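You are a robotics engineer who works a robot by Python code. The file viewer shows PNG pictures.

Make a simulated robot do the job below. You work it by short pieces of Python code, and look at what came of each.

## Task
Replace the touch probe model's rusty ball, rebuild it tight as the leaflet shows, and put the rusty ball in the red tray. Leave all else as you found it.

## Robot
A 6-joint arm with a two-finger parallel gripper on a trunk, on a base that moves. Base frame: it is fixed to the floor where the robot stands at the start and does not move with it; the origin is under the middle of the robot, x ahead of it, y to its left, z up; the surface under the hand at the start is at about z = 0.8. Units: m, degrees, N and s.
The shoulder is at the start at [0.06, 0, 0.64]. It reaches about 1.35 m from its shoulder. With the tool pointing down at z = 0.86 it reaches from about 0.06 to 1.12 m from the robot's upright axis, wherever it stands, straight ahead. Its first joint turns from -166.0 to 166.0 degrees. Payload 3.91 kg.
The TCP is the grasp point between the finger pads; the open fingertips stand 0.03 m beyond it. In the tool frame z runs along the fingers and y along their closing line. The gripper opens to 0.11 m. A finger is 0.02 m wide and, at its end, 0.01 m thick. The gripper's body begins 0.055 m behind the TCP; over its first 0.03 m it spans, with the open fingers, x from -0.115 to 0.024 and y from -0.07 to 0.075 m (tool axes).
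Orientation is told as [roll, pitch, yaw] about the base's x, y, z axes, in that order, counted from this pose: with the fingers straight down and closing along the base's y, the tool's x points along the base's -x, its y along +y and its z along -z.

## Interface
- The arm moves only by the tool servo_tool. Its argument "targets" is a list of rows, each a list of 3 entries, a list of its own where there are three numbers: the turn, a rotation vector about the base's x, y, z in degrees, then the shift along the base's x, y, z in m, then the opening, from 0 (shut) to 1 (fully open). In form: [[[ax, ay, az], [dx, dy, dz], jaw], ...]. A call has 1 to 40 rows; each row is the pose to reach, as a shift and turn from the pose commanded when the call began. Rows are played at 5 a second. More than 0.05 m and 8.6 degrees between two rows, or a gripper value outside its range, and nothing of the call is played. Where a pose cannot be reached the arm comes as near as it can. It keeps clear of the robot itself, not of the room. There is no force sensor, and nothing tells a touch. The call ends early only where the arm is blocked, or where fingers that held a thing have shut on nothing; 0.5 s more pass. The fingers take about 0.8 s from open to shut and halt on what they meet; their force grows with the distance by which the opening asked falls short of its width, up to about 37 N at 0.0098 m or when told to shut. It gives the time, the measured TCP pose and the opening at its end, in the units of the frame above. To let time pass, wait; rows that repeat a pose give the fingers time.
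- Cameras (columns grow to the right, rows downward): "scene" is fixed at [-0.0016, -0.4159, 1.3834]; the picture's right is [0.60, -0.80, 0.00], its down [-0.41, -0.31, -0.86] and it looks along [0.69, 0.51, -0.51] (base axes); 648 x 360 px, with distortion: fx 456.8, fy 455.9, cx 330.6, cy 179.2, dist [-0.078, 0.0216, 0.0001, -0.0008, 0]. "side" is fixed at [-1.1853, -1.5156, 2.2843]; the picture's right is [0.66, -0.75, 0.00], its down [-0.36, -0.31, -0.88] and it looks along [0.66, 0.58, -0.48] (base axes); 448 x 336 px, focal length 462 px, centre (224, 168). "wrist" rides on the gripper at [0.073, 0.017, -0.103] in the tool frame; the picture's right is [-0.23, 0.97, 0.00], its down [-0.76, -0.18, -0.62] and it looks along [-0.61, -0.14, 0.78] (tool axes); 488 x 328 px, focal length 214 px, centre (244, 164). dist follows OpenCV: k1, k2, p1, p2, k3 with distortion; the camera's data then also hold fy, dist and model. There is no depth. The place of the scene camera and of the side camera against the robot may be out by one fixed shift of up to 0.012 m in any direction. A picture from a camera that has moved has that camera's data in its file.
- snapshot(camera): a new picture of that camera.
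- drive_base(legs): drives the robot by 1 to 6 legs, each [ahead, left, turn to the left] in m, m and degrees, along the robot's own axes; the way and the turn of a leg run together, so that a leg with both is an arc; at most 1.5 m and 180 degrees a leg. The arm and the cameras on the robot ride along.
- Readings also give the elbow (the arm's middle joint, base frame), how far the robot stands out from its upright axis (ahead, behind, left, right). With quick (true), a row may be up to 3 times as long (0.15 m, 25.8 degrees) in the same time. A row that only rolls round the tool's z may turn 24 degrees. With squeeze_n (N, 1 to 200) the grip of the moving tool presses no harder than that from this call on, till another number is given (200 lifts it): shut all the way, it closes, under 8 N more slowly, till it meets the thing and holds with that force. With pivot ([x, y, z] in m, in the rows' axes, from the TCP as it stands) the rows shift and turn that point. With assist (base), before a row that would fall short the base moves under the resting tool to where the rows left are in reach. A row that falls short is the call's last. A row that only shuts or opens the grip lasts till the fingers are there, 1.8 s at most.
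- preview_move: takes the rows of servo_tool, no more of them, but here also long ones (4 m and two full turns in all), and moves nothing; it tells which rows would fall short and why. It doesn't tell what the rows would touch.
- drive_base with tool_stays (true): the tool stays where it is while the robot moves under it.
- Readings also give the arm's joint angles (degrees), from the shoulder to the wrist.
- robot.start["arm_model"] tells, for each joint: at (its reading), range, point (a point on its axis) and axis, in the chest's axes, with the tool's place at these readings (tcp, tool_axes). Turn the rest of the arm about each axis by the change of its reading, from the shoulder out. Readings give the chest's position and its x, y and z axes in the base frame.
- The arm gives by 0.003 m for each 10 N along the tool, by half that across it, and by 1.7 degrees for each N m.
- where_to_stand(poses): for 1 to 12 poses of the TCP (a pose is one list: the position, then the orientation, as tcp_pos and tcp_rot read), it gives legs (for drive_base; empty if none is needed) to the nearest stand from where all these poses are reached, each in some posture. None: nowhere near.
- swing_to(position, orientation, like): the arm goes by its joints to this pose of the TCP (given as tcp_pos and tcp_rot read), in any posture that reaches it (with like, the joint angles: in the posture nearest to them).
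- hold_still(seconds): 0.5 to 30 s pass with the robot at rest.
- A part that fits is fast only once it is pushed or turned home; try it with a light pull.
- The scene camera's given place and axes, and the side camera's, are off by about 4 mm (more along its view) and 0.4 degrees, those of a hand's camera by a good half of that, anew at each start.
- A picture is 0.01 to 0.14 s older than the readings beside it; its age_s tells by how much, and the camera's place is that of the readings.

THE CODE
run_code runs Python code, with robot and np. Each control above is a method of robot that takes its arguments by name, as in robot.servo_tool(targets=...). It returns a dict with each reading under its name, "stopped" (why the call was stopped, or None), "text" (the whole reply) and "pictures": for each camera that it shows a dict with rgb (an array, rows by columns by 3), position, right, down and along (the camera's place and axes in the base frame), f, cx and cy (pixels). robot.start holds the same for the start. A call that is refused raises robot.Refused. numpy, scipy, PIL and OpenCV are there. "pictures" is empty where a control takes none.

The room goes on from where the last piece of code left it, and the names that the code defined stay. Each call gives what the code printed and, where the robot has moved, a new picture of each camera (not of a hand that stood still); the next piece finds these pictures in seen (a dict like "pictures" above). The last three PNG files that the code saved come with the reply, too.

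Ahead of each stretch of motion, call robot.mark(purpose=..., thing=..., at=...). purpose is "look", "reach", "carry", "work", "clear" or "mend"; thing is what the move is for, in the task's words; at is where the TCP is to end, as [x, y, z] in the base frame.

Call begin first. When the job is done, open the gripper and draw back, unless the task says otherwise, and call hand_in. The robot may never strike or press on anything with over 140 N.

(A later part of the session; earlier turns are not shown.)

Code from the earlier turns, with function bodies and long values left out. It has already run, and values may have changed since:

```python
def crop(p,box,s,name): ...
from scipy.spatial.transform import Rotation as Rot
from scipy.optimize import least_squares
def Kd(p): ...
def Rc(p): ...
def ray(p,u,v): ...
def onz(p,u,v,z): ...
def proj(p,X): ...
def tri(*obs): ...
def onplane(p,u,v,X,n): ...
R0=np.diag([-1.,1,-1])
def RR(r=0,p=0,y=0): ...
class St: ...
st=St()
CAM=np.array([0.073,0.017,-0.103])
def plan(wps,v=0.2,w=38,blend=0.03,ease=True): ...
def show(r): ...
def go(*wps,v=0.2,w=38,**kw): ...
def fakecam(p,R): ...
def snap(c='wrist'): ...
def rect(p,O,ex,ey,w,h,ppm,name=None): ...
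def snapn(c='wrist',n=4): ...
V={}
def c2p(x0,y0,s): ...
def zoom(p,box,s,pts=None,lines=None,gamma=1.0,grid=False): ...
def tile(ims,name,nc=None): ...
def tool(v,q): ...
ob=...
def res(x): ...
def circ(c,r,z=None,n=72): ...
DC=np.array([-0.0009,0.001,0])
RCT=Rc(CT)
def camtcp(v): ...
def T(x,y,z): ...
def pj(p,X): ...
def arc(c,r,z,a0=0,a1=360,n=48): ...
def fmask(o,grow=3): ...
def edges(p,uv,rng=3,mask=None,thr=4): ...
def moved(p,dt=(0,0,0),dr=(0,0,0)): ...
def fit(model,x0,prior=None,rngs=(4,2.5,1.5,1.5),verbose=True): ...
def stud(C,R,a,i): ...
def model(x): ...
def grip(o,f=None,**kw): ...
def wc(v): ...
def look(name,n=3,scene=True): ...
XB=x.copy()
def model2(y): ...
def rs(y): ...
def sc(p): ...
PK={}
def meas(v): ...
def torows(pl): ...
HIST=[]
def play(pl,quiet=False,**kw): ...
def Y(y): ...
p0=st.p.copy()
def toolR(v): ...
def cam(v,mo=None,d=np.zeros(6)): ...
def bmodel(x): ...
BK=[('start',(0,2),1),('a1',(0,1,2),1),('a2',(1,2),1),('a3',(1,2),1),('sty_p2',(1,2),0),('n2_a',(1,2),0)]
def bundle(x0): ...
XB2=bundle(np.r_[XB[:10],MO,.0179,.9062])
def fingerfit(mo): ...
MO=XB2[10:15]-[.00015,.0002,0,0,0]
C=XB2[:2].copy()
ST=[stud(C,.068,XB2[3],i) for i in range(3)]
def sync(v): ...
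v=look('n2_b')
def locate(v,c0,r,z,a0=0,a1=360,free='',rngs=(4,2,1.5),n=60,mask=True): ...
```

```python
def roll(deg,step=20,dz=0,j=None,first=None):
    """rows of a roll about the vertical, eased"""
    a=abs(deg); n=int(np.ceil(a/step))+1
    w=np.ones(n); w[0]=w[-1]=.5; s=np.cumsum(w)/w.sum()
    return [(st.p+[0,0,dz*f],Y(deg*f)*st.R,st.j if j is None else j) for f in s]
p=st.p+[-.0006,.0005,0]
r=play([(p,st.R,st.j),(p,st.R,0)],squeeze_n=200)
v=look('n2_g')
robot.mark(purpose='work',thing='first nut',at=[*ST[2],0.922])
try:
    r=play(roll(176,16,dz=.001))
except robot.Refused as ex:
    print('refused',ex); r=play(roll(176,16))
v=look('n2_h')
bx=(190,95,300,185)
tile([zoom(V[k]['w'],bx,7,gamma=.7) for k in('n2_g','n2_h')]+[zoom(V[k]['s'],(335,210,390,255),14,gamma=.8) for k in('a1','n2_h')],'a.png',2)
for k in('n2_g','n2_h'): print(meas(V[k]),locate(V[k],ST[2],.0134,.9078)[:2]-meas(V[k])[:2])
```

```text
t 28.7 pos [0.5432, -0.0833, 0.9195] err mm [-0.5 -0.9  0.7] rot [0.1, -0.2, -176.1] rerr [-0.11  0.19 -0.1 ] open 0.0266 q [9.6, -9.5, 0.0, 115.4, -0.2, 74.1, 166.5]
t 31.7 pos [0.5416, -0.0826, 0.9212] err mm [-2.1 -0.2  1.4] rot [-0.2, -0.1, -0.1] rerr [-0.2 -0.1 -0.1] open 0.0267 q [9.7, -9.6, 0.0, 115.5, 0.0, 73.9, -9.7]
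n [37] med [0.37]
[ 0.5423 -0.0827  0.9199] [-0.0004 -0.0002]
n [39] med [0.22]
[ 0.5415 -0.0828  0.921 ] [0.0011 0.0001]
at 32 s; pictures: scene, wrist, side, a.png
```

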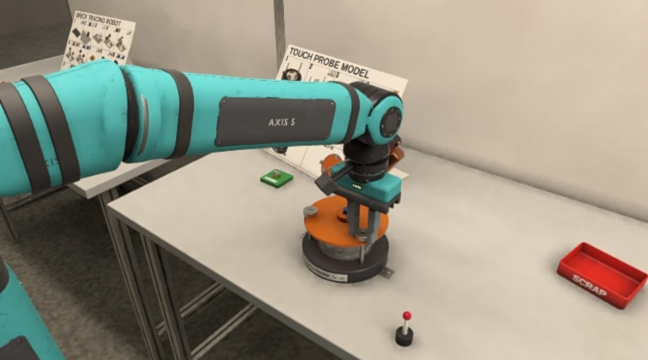

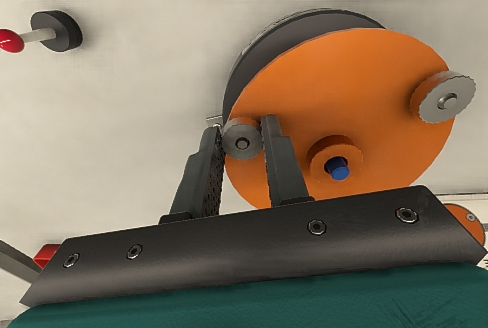

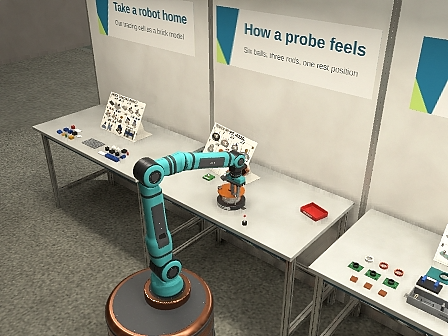

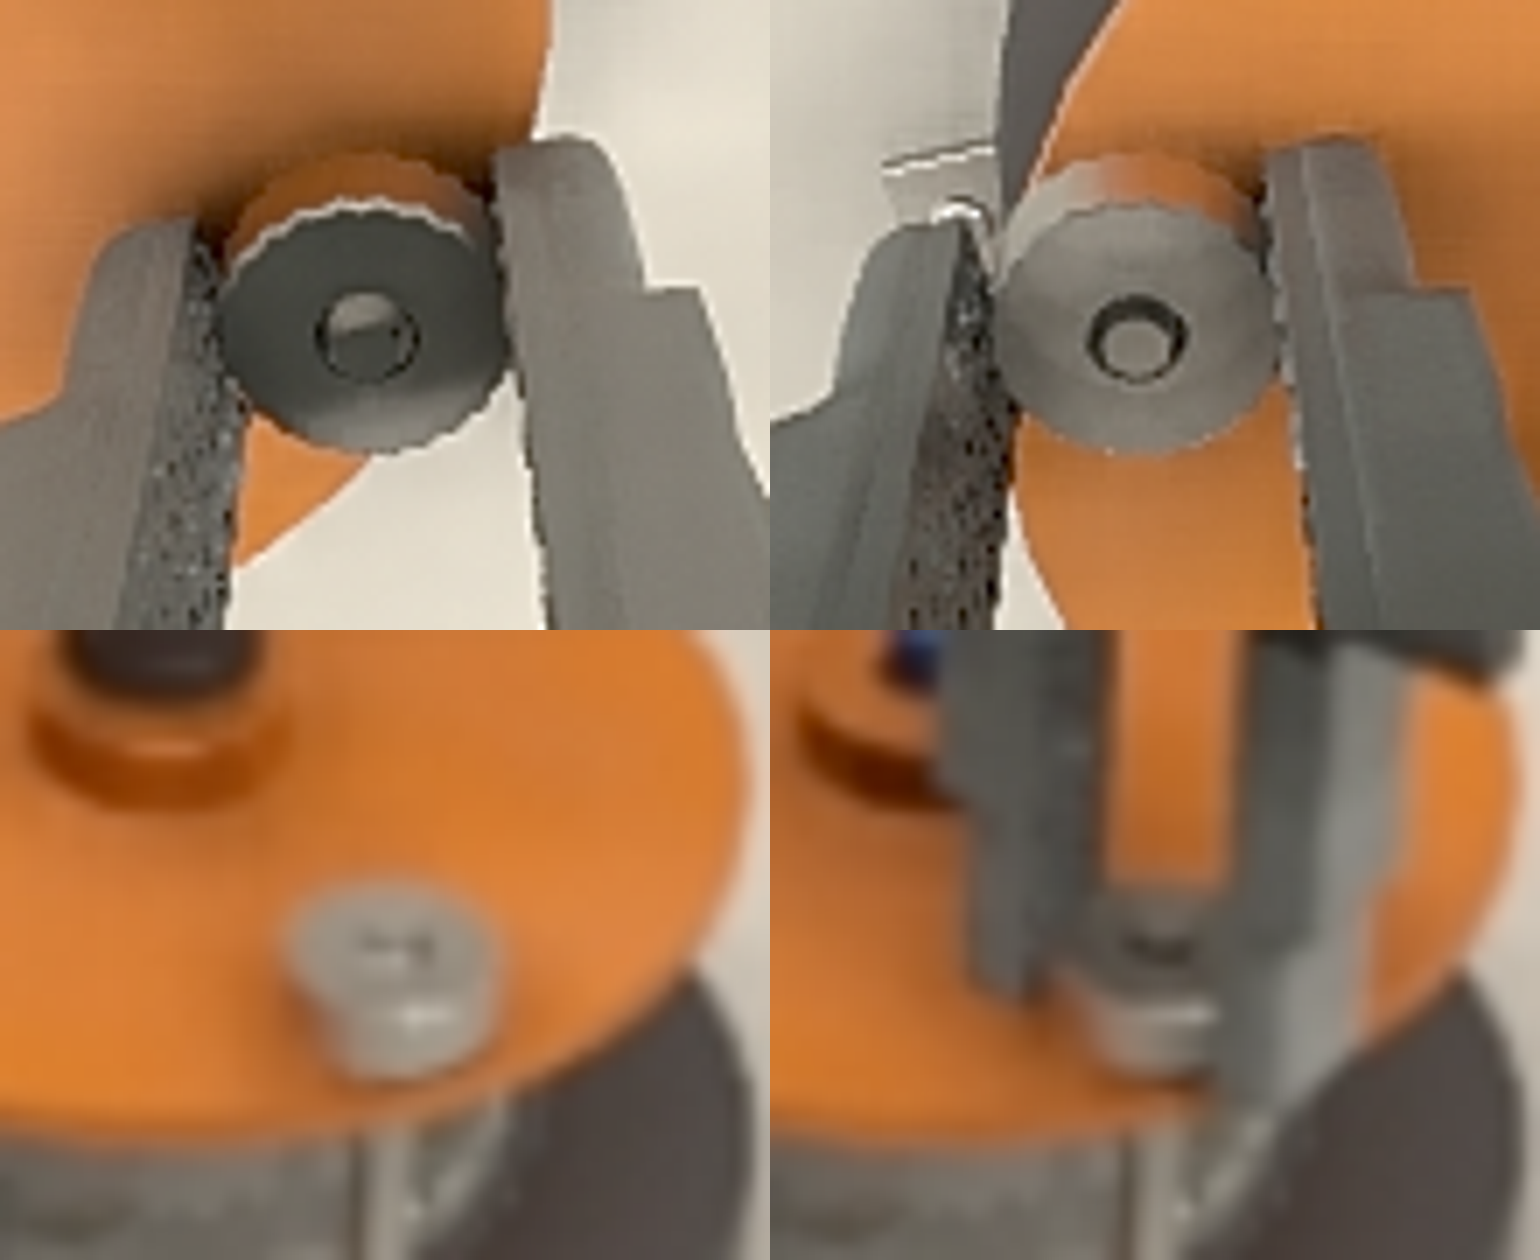

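```python
def selfloc(v,nuts=(),verbose=False):
    def m(d):
        c=cam(v,None,d); o=[(v['c'],pj(c,arc(ST[i],.0134,.9078)),v['m']) for i in nuts]
        return o+[(v['c'],pj(c,arc(C,.08,.8947,n=200)),v['m']),(v['c'],pj(c,arc(C,.0176,.9059)),v['m'])]
    toolR(v); d,sd=fit(m,np.zeros(6),lambda d:d/np.r_[[.001]*3,[.0007]*3],rngs=(2.5,1.5,1.5),verbose=verbose)
    return v['pm']+d[:3]
r=play(roll(156,20,dz=.002))
v=look('n2_i')
for k in('n2_b','n2_g','n2_h','n2_i'): print(k,V[k]['cp'],meas(V[k]),selfloc(V[k],(0,1)))
tile([zoom(V[k]['w'],(210,105,280,175),8,gamma=.7) for k in('n2_g','n2_h','n2_i')],'a.png')
```

```text
t 34.0 pos [0.5418, -0.0838, 0.9203] err mm [-1.9 -1.4 -1.5] rot [-0.1, -0.1, 156.2] rerr [0.13 0.05 0.2 ] open 0.0267 q [9.7, -9.5, 0.0, 115.3, 0.1, 74.2, -165.9]
n2_b [ 0.5443 -0.0829  0.9188] [ 0.5422 -0.0827  0.9211] [ 0.5425 -0.0819  0.9208]
n2_g [ 0.5437 -0.0824  0.9188] [ 0.5423 -0.0827  0.9199] [ 0.5421 -0.0815  0.9197]
n2_h [ 0.5437 -0.0824  0.9198] [ 0.5415 -0.0828  0.921 ] [ 0.5414 -0.0816  0.9207]
n2_i [ 0.5437 -0.0824  0.9218] [ 0.5418 -0.0828  0.9207] [ 0.5422 -0.0819  0.9209]
at 34 s; pictures: scene, wrist, side, a.png
```

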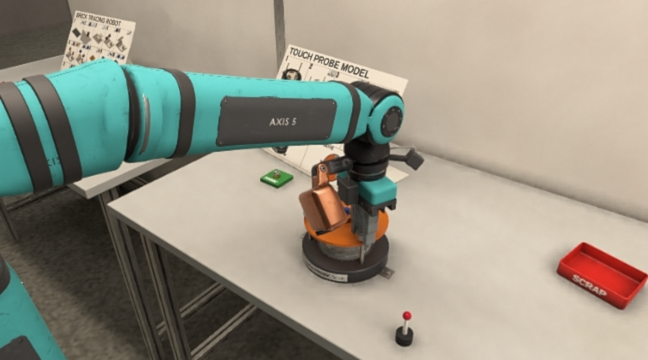

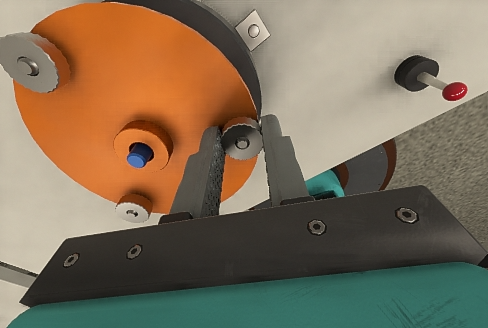

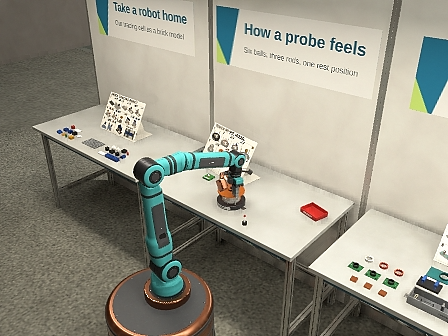

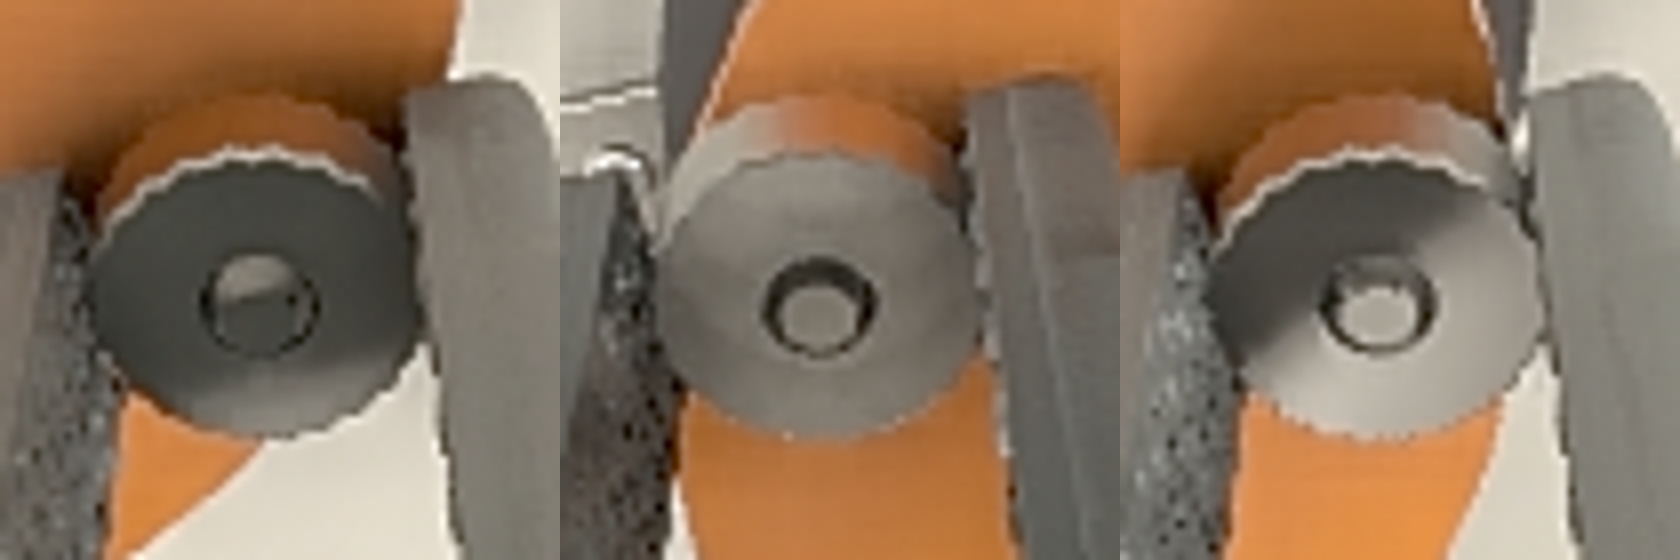

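```python
def stroke_off(zg,ang=332,dz=.0032):
    p=np.r_[st.p[:2],zg]; jo=.034/.11
    play([(p,st.R,st.j),(p,st.R,jo)],quiet=True)
    pl=roll(-ang,23); pl.append((pl[-1][0],pl[-1][1],0)); play(pl,quiet=True)
    a=look('tmp_a',2,False)
    play(roll(ang,23,dz=dz))
    b=look('tmp_b',2,False)
    return a,b
robot.mark(purpose='work',thing='first nut',at=[*ST[2],0.923])
a,b=stroke_off(.9200)
for v in(a,b): print(v['cp'],meas(v),selfloc(v,(0,1)))
tile([zoom(v['w'],(210,105,280,175),8,gamma=.7) for v in(a,b)],'a.png')
```

```text
t 42.5 pos [0.542, -0.0833, 0.9227] err mm [-1.7 -0.9 -0.5] rot [0.0, 0.2, 156.2] rerr [-0.08 -0.18  0.2 ] open 0.0269 q [9.7, -9.7, 0.0, 115.3, 0.0, 74.1, -165.9]
[ 0.5437 -0.0824  0.92  ] [ 0.5421 -0.0816  0.9217] [ 0.542  -0.0816  0.9215]
[ 0.5437 -0.0824  0.9232] [ 0.5426 -0.0829  0.9222] [ 0.5421 -0.0817  0.9226]
at 43 s; pictures: scene, wrist, side, a.png
```

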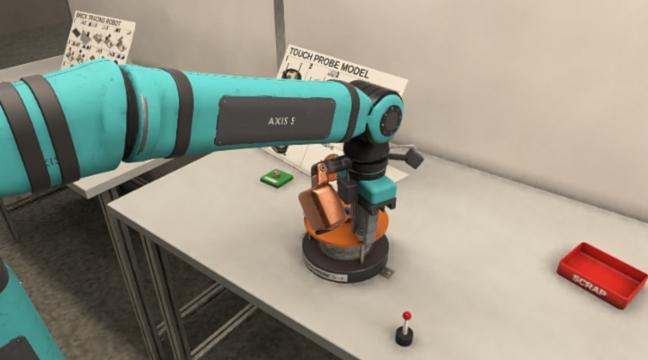

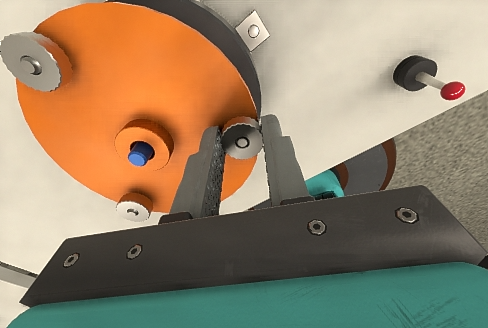

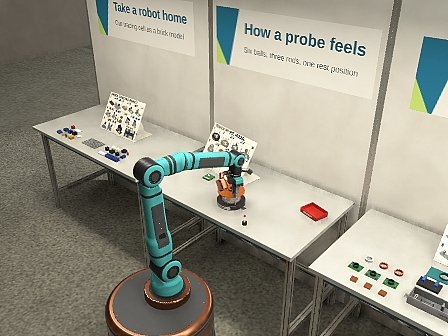

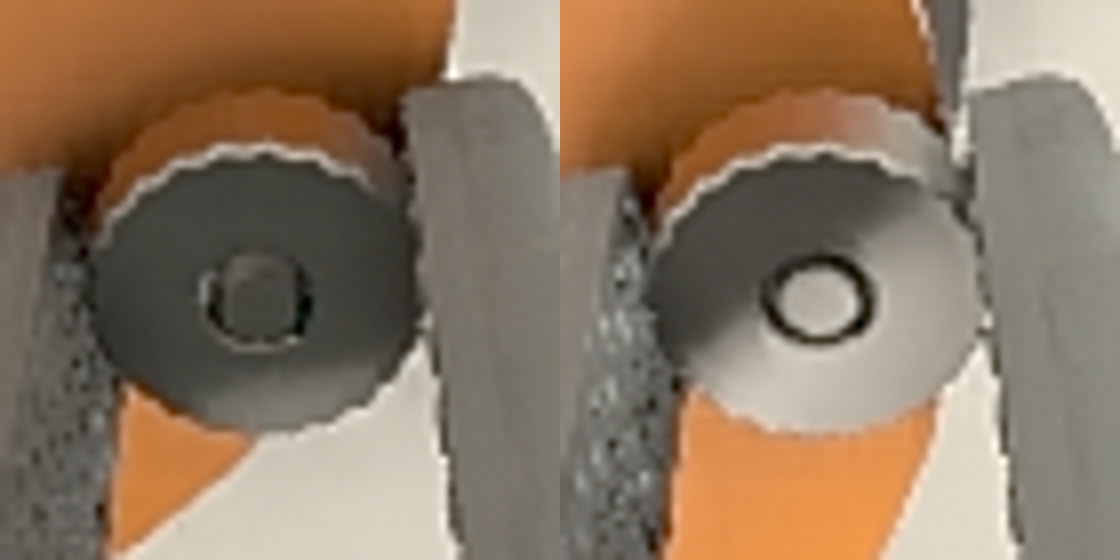

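```python
zg=.9200; ns=2
for it in range(3):
    zg+=.0011; a,b=stroke_off(zg); ns+=1
    za,zb=selfloc(a,(0,1)),selfloc(b,(0,1)); print(ns,za,zb,'rise',(zb-za)[2]*1000)
    if (zb-za)[2]>.0021: break
tile([zoom(v['w'],(210,105,280,175),8,gamma=.7) for v in(a,b)],'a.png')
```

```text
t 51.2 pos [0.5408, -0.0819, 0.9248] err mm [-2.9  0.5  0.5] rot [-0.3, 0.1, 155.9] rerr [ 0.23 -0.21 -0.1 ] open 0.0266 q [9.8, -9.7, 0.0, 115.1, 0.3, 74.4, -165.9]
3 [ 0.5421 -0.0817  0.9231] [ 0.5419 -0.0818  0.9242] rise 1.1636852544192333
t 59.7 pos [0.5413, -0.0824, 0.9262] err mm [-2.4 -0.   0.8] rot [-0.2, -0.1, 156.0] rerr [ 0.22  0.01 -0.  ] open 0.0269 q [9.8, -9.7, 0.0, 114.8, 0.2, 74.9, -165.8]
4 [ 0.5421 -0.0817  0.9241] [ 0.5418 -0.0811  0.9274] rise 3.3902082266183964
at 60 s; pictures: scene, wrist, side, a.png
```

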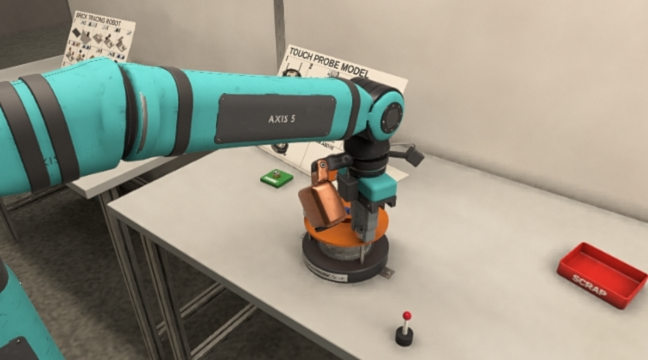

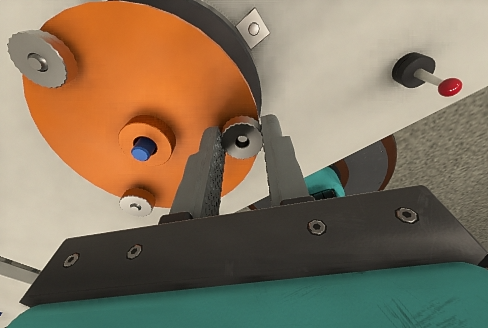

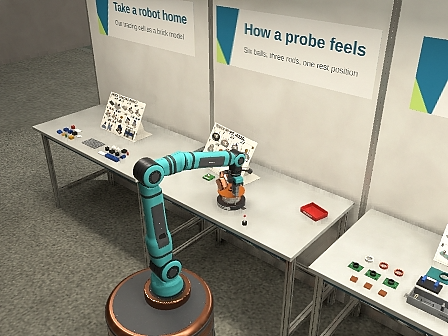

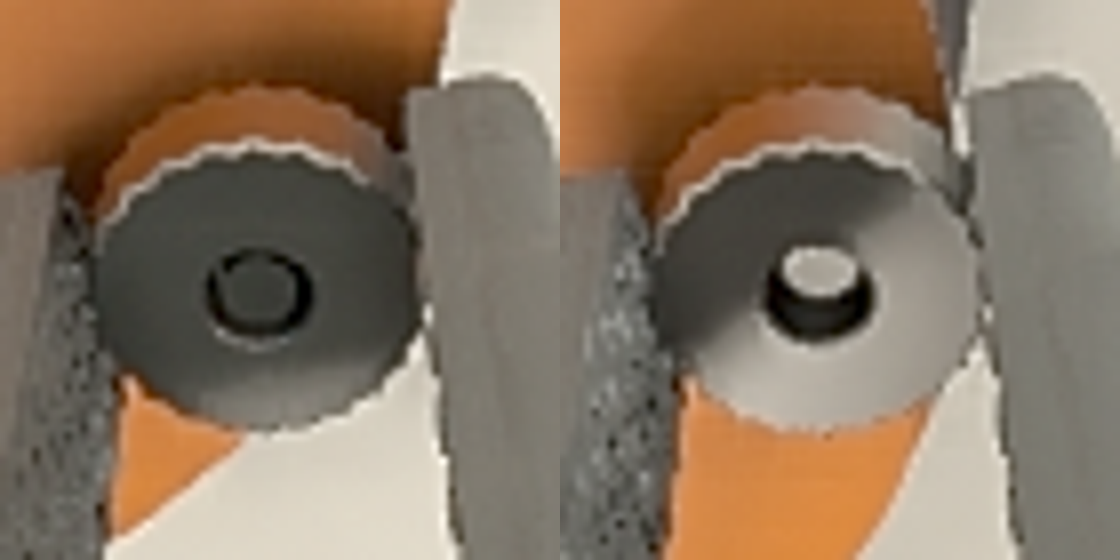

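```python
E0=np.array([-.0019,.0009,.0018]); st.e=E0.copy()
V['n2_last_a']=a;V['n2_last_b']=b
def park_nut(i,xy,y0):
    st.e=E0.copy()
    robot.mark(purpose='carry',thing='nut',at=[*xy,0.832])
    p=st.p.copy()
    r=go((p+[0,0,.012],None,None,.03),(p+[0,0,.028],None,None,.08),(T(xy[0],xy[1],.94),Y(y0*.4),None),(T(*xy,.86),Y(4),None),(T(*xy,.842),Y(0),None,.08),(T(*xy,.8308),None,None,.025),w=42)
    v=look('n%d_down'%i); PK['n%d'%i]=meas(v); print(PK['n%d'%i])
park_nut(2,(.53,-.21),156)
```

```text
t 65.2 pos [0.5297, -0.2107, 0.8328] err mm [-2.2  0.2  3.8] rot [-0.1, 0.2, 0.1] rerr [-0.1  0.2  0.1] open 0.0269 q [24.1, -4.5, 0.0, 120.2, -0.2, 64.3, -24.1]
[ 0.5296 -0.2105  0.8325]
at 65 s; pictures: scene, wrist, side
```

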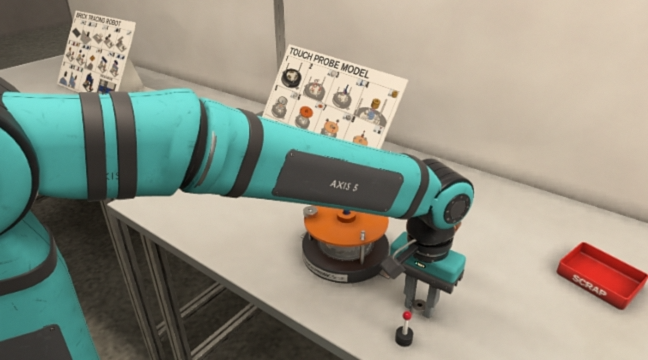

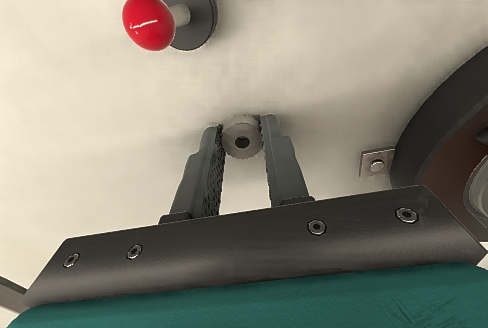

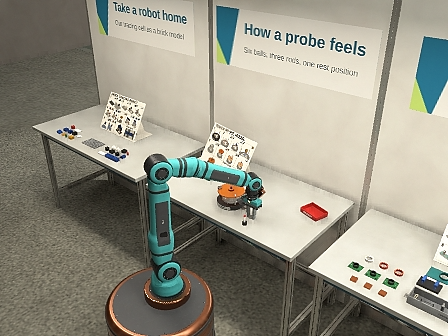

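```python
def release(thing,o,up,lift=.0015):
    p0=st.p.copy(); robot.mark(purpose='clear',thing=thing,at=list(p0+[0,0,up]))
    pl=[(p0+[0,0,lift],st.R,st.j),(p0+[0,0,lift],st.R,o/.11)]
    play(pl,quiet=True)
def reach_nut(i,y0,name):
    p0=st.p.copy(); st.e=E0.copy()
    robot.mark(purpose='reach',thing=name,at=[*ST[i],0.9205])
    mid=(p0[:2]*.75+ST[i]*.25)
    go((p0+[0,0,.03],None,None,.1),(T(*mid,.955),Y(y0*.4),None),(T(*ST[i],.955),Y(y0*.92),None),(T(*ST[i],.938),Y(y0),None,.05),(T(*ST[i],.921),None,None,.04),w=42)
    v=look('n%d_b'%i); x=locate(v,ST[i],.0134,.9078); print('nut rel',x[:2]-meas(v)[:2],'self',selfloc(v,(i,))-np.r_[ST[i],0],'meas',meas(v)-np.r_[ST[i],0])
release('nut',.038,.03)
reach_nut(0,-168,'second nut')
tile([zoom(V['n2_down']['s'],(340,220,390,270),14)],'a.png')
```

```text
t 71.6 pos [0.6445, -0.0224, 0.9223] err mm [-0.9  0.5  3.1] rot [0.1, -0.2, -168.0] rerr [-0.14  0.17  0.  ] open 0.0376 q [2.1, -0.4, 0.0, 106.1, -0.1, 74.2, 165.9]
n [60] med [0.31]
nut rel [-0.0006 -0.0011] self [0.0005 0.0012 0.9222] meas [ 0.0005 -0.0002  0.9225]
at 72 s; pictures: scene, wrist, side, a.png
```

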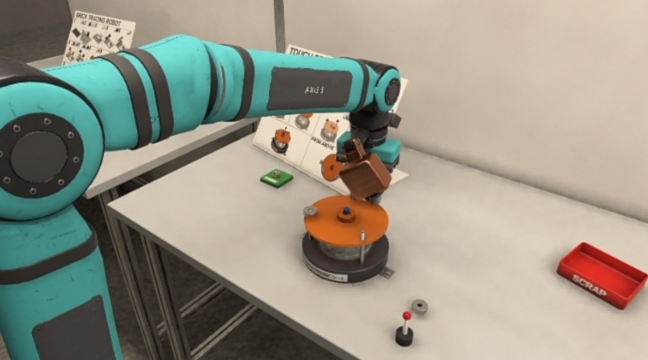

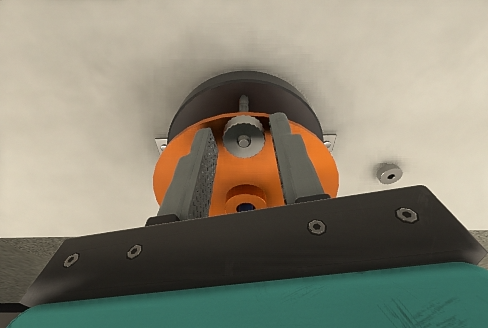

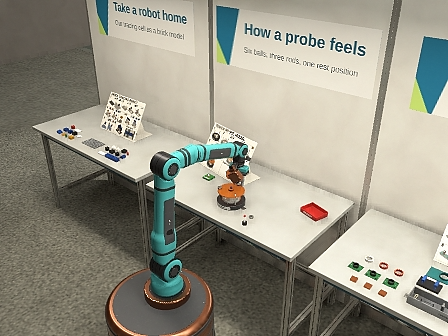

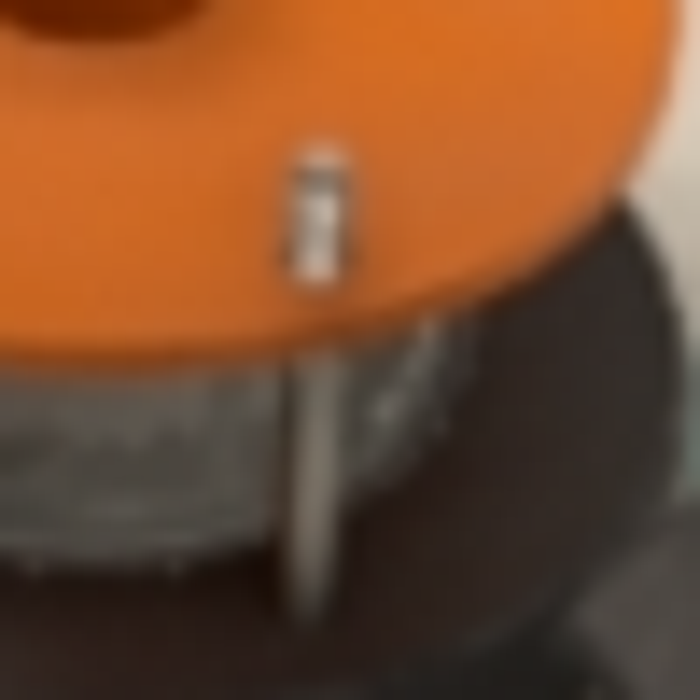

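```python
def unscrew(i,d,nuts,name):
    p=st.p+d
    play([(p,st.R,st.j),(p,st.R,0)])
    robot.mark(purpose='work',thing=name,at=[*ST[i],0.927])
    a=look('n%d_g'%i); zg=p[2]
    play(roll(332,21,dz=.003)); b=look('tmp_b',2,False); ims=[a]
    for ns in range(1,6):
        za,zb=selfloc(a,nuts),selfloc(b,nuts); print(ns,za,zb,'rise',(zb-za)[2]*1000,(meas(b)-meas(a))[2]*1000); ims.append(b)
        if (zb-za)[2]>.0021 or ns==4: break
        zg+=.0011; a,b=stroke_off(zg)
    V['n%d_last_a'%i]=a;V['n%d_last_b'%i]=b
    tile([zoom(v['w'],(210,105,280,175),5.5,gamma=.7) for v in ims],'a.png')
unscrew(0,[-.0003,-.0007,-.0005],(1,),'second nut')
```

```text
t 72.3 pos [0.6437, -0.0227, 0.9213] err mm [-1.4  0.9  2.6] rot [0.1, -0.2, -168.0] rerr [-0.14  0.17  0.  ] open 0.0262 q [2.2, -0.5, 0.0, 106.3, -0.1, 74.1, 165.8]
t 76.4 pos [0.6431, -0.0229, 0.922] err mm [-2.   0.7  0.3] rot [-0.2, -0.1, 163.9] rerr [ 0.22  0.04 -0.1 ] open 0.0261 q [2.3, -0.5, 0.0, 106.2, 0.2, 74.2, -166.3]
1 [ 0.6431 -0.022   0.9212] [ 0.6433 -0.0219  0.9227] rise 1.5289892738449273 0.8612942300001425
t 85.0 pos [0.6436, -0.0228, 0.9216] err mm [-1.5  0.8 -1.4] rot [-0.2, -0.3, 164.0] rerr [ 0.27  0.23 -0.  ] open 0.0263 q [2.4, -0.5, 0.0, 106.2, 0.3, 74.3, -166.4]
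2 [ 0.6435 -0.0222  0.9211] [ 0.6435 -0.0218  0.9223] rise 1.1787160752975145 1.1088085949999549
t 93.5 pos [0.6431, -0.0225, 0.9227] err mm [-2.   1.1 -1.4] rot [-0.1, 0.0, 164.0] rerr [ 0.1  -0.03  0.  ] open 0.0261 q [2.3, -0.6, 0.0, 106.2, 0.2, 74.2, -166.4]
3 [ 0.6428 -0.0222  0.9223] [ 0.6433 -0.0217  0.9235] rise 1.2699396511459682 0.3935741899998568
t 102.2 pos [0.6422, -0.0229, 0.927] err mm [-2.9  0.7  1.8] rot [0.1, -0.2, 163.9] rerr [-0.04  0.22 -0.1 ] open 0.0264 q [2.2, -0.5, 0.0, 105.8, 0.0, 74.9, -166.1]
4 [ 0.6435 -0.0219  0.9227] [ 0.6432 -0.0219  0.9268] rise 4.1543840914343155 4.047306459999955
at 102 s; pictures: scene, wrist, side, a.png
```

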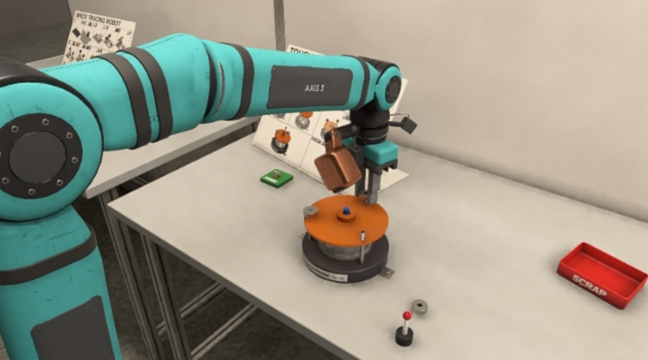

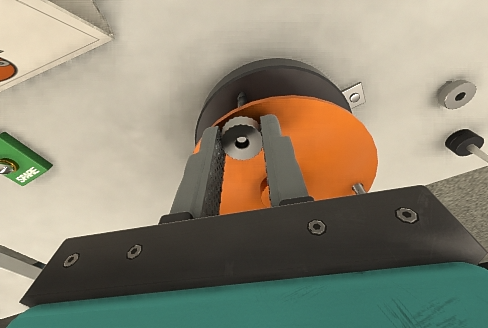

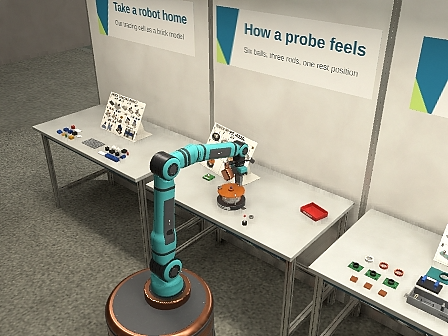

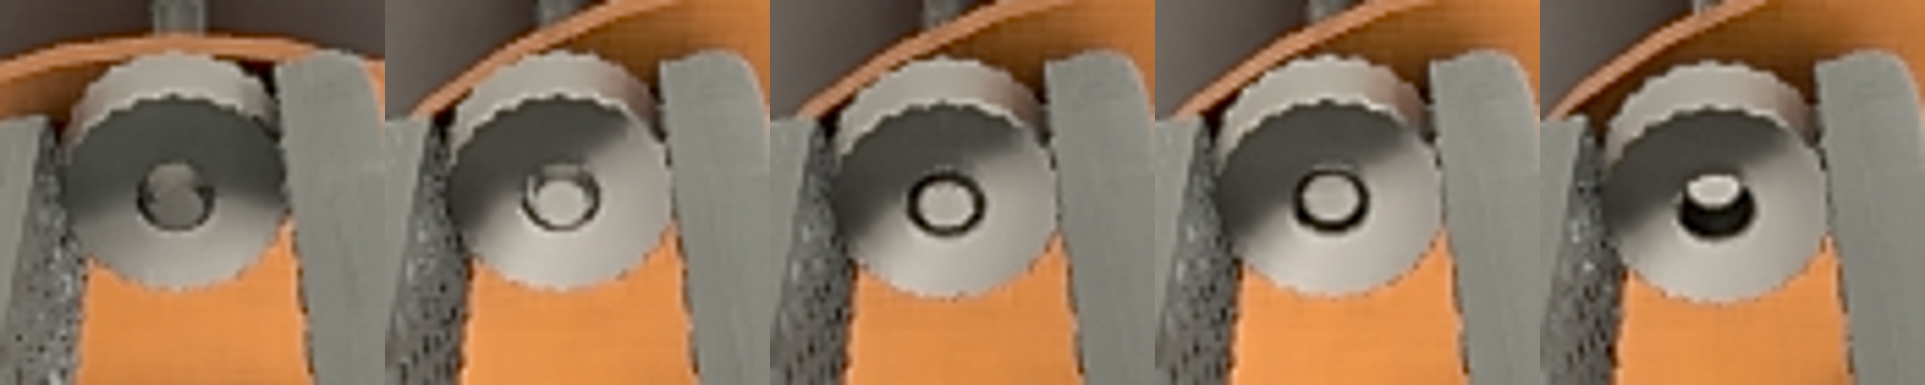

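```python
def park_nut(i,xy,y0,zd,name,zc=.955):
    st.e=E0.copy()
    robot.mark(purpose='carry',thing=name,at=[*xy,zd+.0013])
    p=st.p.copy()
    r=go((p+[0,0,.012],None,None,.03),(np.r_[p[:2],zc],None,None,.08),(T(xy[0],xy[1],.945),Y(y0*.35),None),(T(*xy,.86),Y(4),None),(T(*xy,.842),Y(0),None,.08),(T(*xy,zd),None,None,.025),w=42)
    v=look('n%d_down'%i); PK['n%d'%i]=meas(v); print(PK['n%d'%i])
park_nut(0,(.63,-.21),164,.8298,'second nut')
assert st.last['opening']>.02
release('second nut',.038,.03)
reach_nut(1,-162,'third nut')
```

```text
t 108.1 pos [0.6291, -0.2108, 0.8316] err mm [-2.8  0.1  3.6] rot [-0.1, 0.1, 0.1] rerr [-0.1  0.1  0.1] open 0.0264 q [20.2, 4.1, 0.0, 110.9, -0.2, 64.8, -20.3]
[ 0.6293 -0.2108  0.831 ]
t 114.3 pos [0.5425, 0.0364, 0.9197] err mm [-0.5  1.2  0.5] rot [-0.2, -0.1, -162.1] rerr [ 0.16  0.16 -0.1 ] open 0.0385 q [-4.2, -10.1, 0.0, 115.9, 0.1, 74.3, 166.2]
n [59] med [0.3]
nut rel [-0.0001 -0.0006] self [0.0002 0.0007 0.9205] meas [0.0011 0.0002 0.9206]
at 114 s; pictures: scene, wrist, side
```

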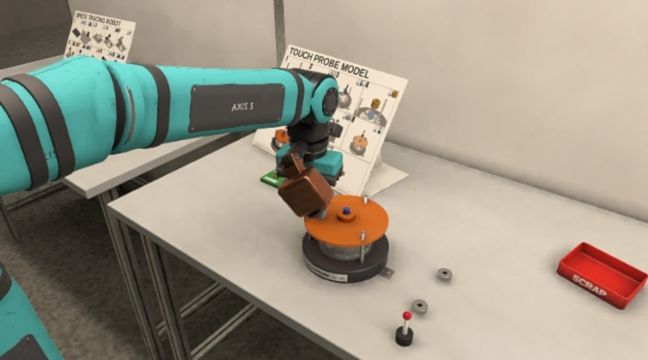

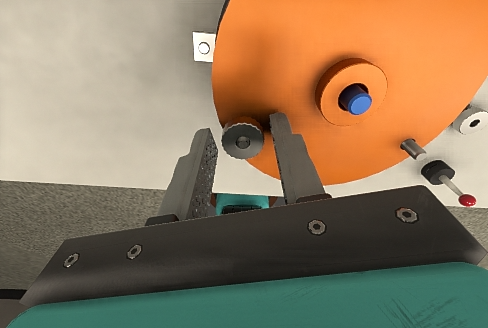

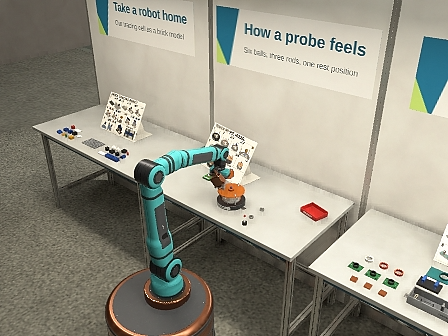

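```python
unscrew(1,[0,-.0003,.0003],(),'third nut')
```

```text
t 115.0 pos [0.5426, 0.036, 0.92] err mm [-0.4  1.1  0.5] rot [-0.2, -0.2, -162.1] rerr [ 0.13  0.25 -0.1 ] open 0.0262 q [-4.2, -10.0, 0.0, 115.8, 0.1, 74.3, 166.1]
t 119.0 pos [0.5415, 0.0358, 0.9213] err mm [-1.5  0.9 -1.2] rot [-0.2, -0.1, 169.9] rerr [ 0.21  0.06 -0.1 ] open 0.0262 q [-4.1, -10.1, 0.0, 115.8, 0.2, 74.3, -165.8]
1 [0.5415 0.0366 0.9209] [0.5415 0.0363 0.922 ] rise 1.1478583424439082 1.1079218950000858
t 127.9 pos [0.5415, 0.0347, 0.924] err mm [-1.5 -0.2  0.2] rot [0.0, -0.1, 170.0] rerr [ 0.02  0.1  -0.  ] open 0.026 q [-4.2, -10.1, 0.0, 115.5, 0.0, 74.5, -165.8]
2 [0.542  0.0368 0.9226] [0.5421 0.0363 0.9238] rise 1.1708244413557445 1.222000564999992
t 136.5 pos [0.5408, 0.0361, 0.9251] err mm [-2.2  1.2  0.2] rot [-0.3, 0.0, 170.0] rerr [ 0.3  -0.05 -0.  ] open 0.0261 q [-4.1, -10.3, 0.0, 115.6, 0.3, 74.5, -166.0]
3 [0.5406 0.0363 0.9236] [0.5405 0.0364 0.9248] rise 1.1854311611734225 0.8360213300001584
t 145.1 pos [0.5408, 0.0358, 0.9277] err mm [-2.2  0.9  1.7] rot [-0.2, -0.1, 170.1] rerr [0.21 0.06 0.1 ] open 0.0263 q [-4.1, -10.3, 0.0, 115.3, 0.3, 74.9, -165.9]
4 [0.5405 0.0362 0.9243] [0.5408 0.0365 0.9272] rise 2.943024578083153 3.7963572599998274
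at 145 s; pictures: scene, wrist, side, a.png
```

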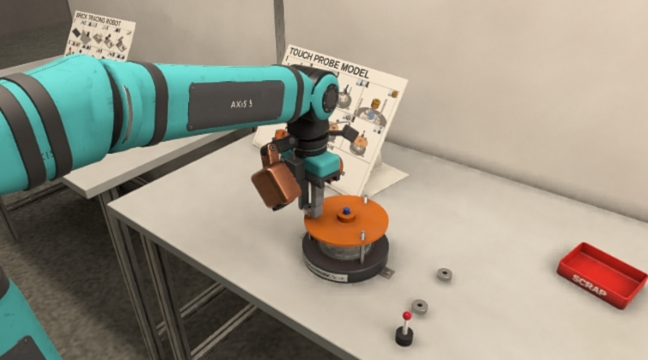

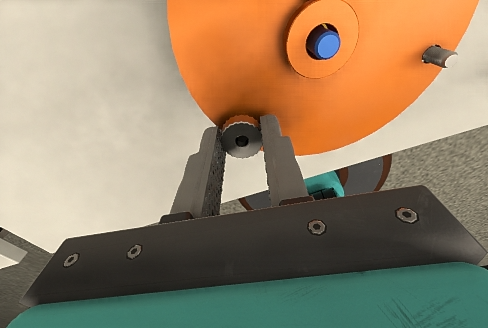

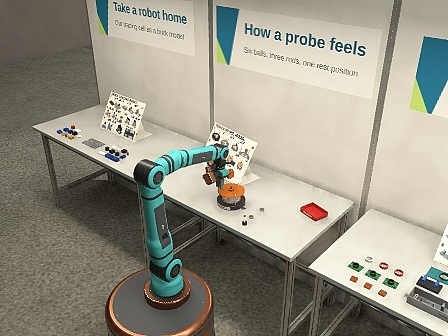

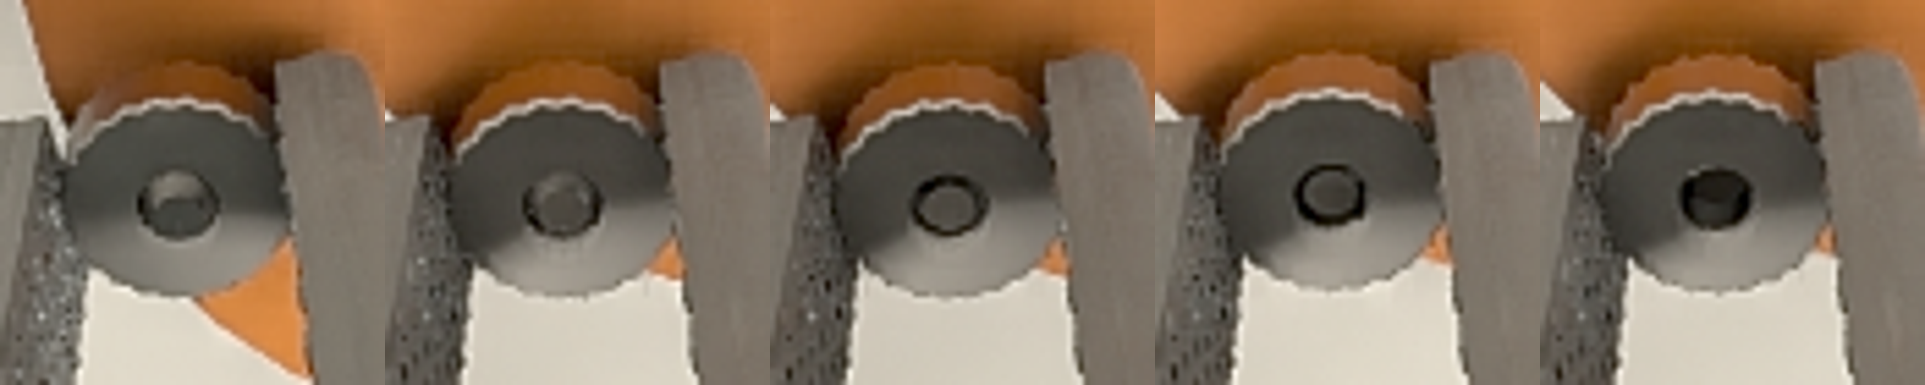

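```python
park_nut(1,(.58,-.21),170,.831,'third nut')
assert st.last['opening']>.02
release('third nut',.038,.03)
robot.mark(purpose='reach',thing='lid',at=[*C,0.9205])
p0=st.p.copy()
go((p0+[0,0,.03],None,None,.1),(T(.578,-.16,.955),None,None),(T(*C,.957),None,.05,.16),(T(*C,.938),None,None,.06),(T(*C,.921),None,None,.04))
v=look('lid_b'); print(selfloc(v,(),True)-np.r_[C,0],meas(v)-np.r_[C,0])
zoom(v['w'],(100,0,400,220),5).save('a.png')
```

```text
t 151.0 pos [0.5811, -0.2116, 0.832] err mm [-0.8 -0.7  2.8] rot [-0.3, -0.3, 0.0] rerr [-0.3 -0.3 -0. ] open 0.0263 q [22.1, -0.2, 0.0, 115.7, -0.2, 64.1, -22.1]
[ 0.5809 -0.2119  0.8318]
t 154.8 pos [0.5743, -0.0212, 0.9224] err mm [-3.1  2.2  3.2] rot [-0.3, 0.2, 0.0] rerr [-0.3  0.2  0. ] open 0.0485 q [2.4, -7.0, 0.0, 112.8, -0.3, 74.2, -2.4]
n [127, 48] med [0.19, 0.56]
[-0.0007  0.0006  0.9227] [-0.0003  0.0014  0.9226]
at 155 s; pictures: scene, wrist, side, a.png
```

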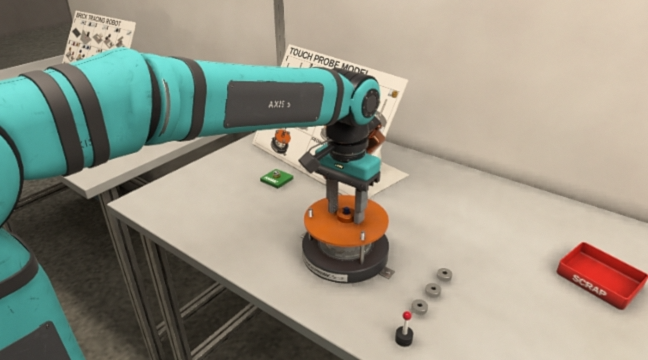

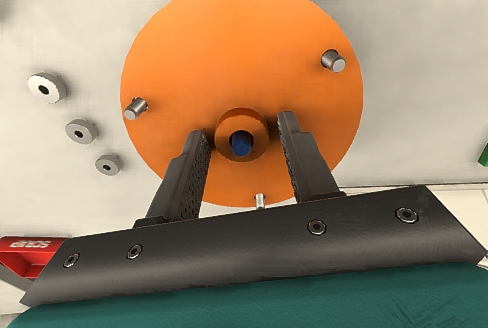

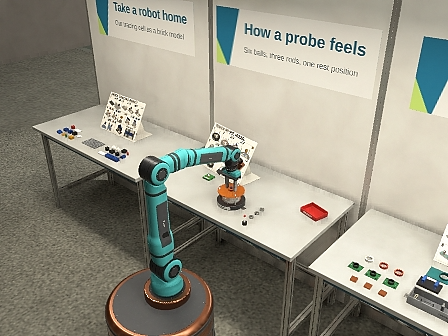

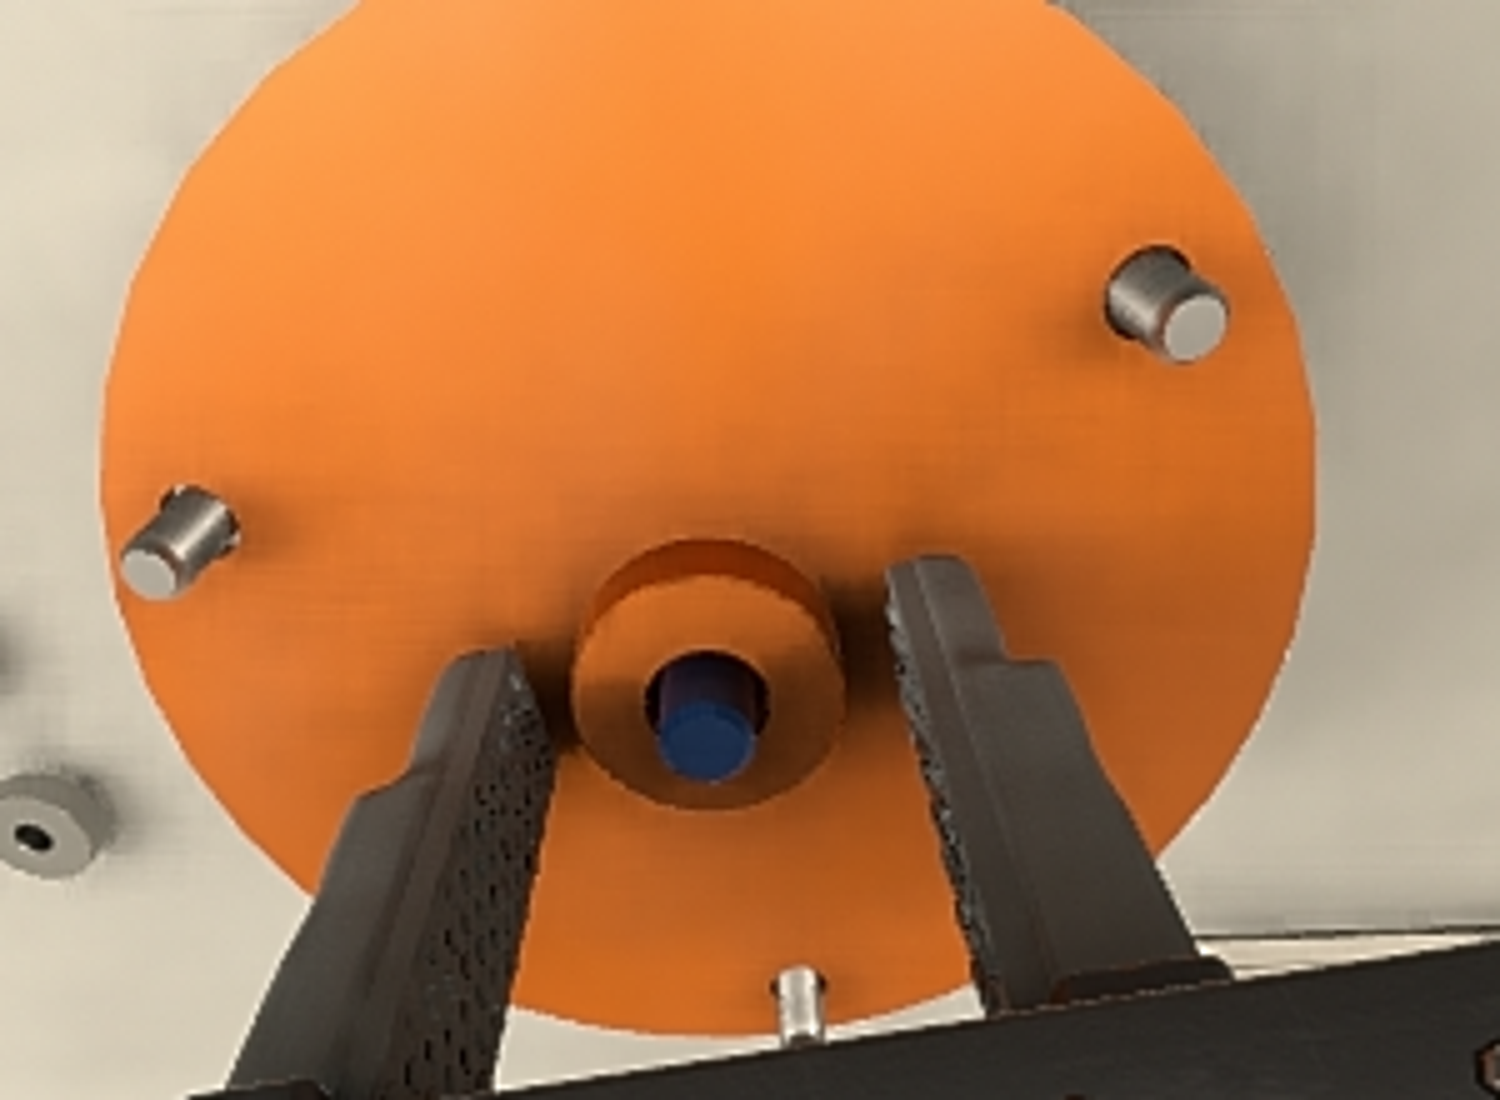

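```python
p=st.p+[.0003,-.0003,-.0016]
play([(p,st.R,st.j),(p,st.R,0)])
v=look('lid_g'); print(selfloc(v,(),True)-np.r_[C,0],meas(v)-np.r_[C,0])
robot.mark(purpose='carry',thing='lid',at=[.52,-.36,0.836])
go((p+[0,0,.026],None,None,.025),(p+[0,0,.055],None,None,.06))
v=look('lid_up')
tile([zoom(V['lid_g']['w'],(100,0,400,220),3),zoom(v['w'],(100,0,400,220),3)],'a.png')
zoom(v['s'],(295,165,400,290),9,gamma=.75).save('b.png')
```

```text
t 155.9 pos [0.5766, -0.0229, 0.9208] err mm [-1.1  0.8  3.2] rot [-0.1, 0.0, 0.1] rerr [-0.1 -0.   0.1] open 0.0356 q [2.4, -6.9, 0.0, 112.9, -0.1, 73.9, -2.5]
n [120, 39] med [0.14, 0.51]
[ 0.0002 -0.0001  0.9206] [0.0005 0.0003 0.9207]
t 158.3 pos [0.5765, -0.0237, 0.9747] err mm [-1.2 -0.   2.1] rot [-0.1, 0.1, 0.1] rerr [-0.1  0.1  0.1] open 0.0356 q [2.7, -7.6, 0.0, 107.9, -0.1, 79.7, -2.8]
at 158 s; pictures: scene, wrist, side, a.png, b.png
```

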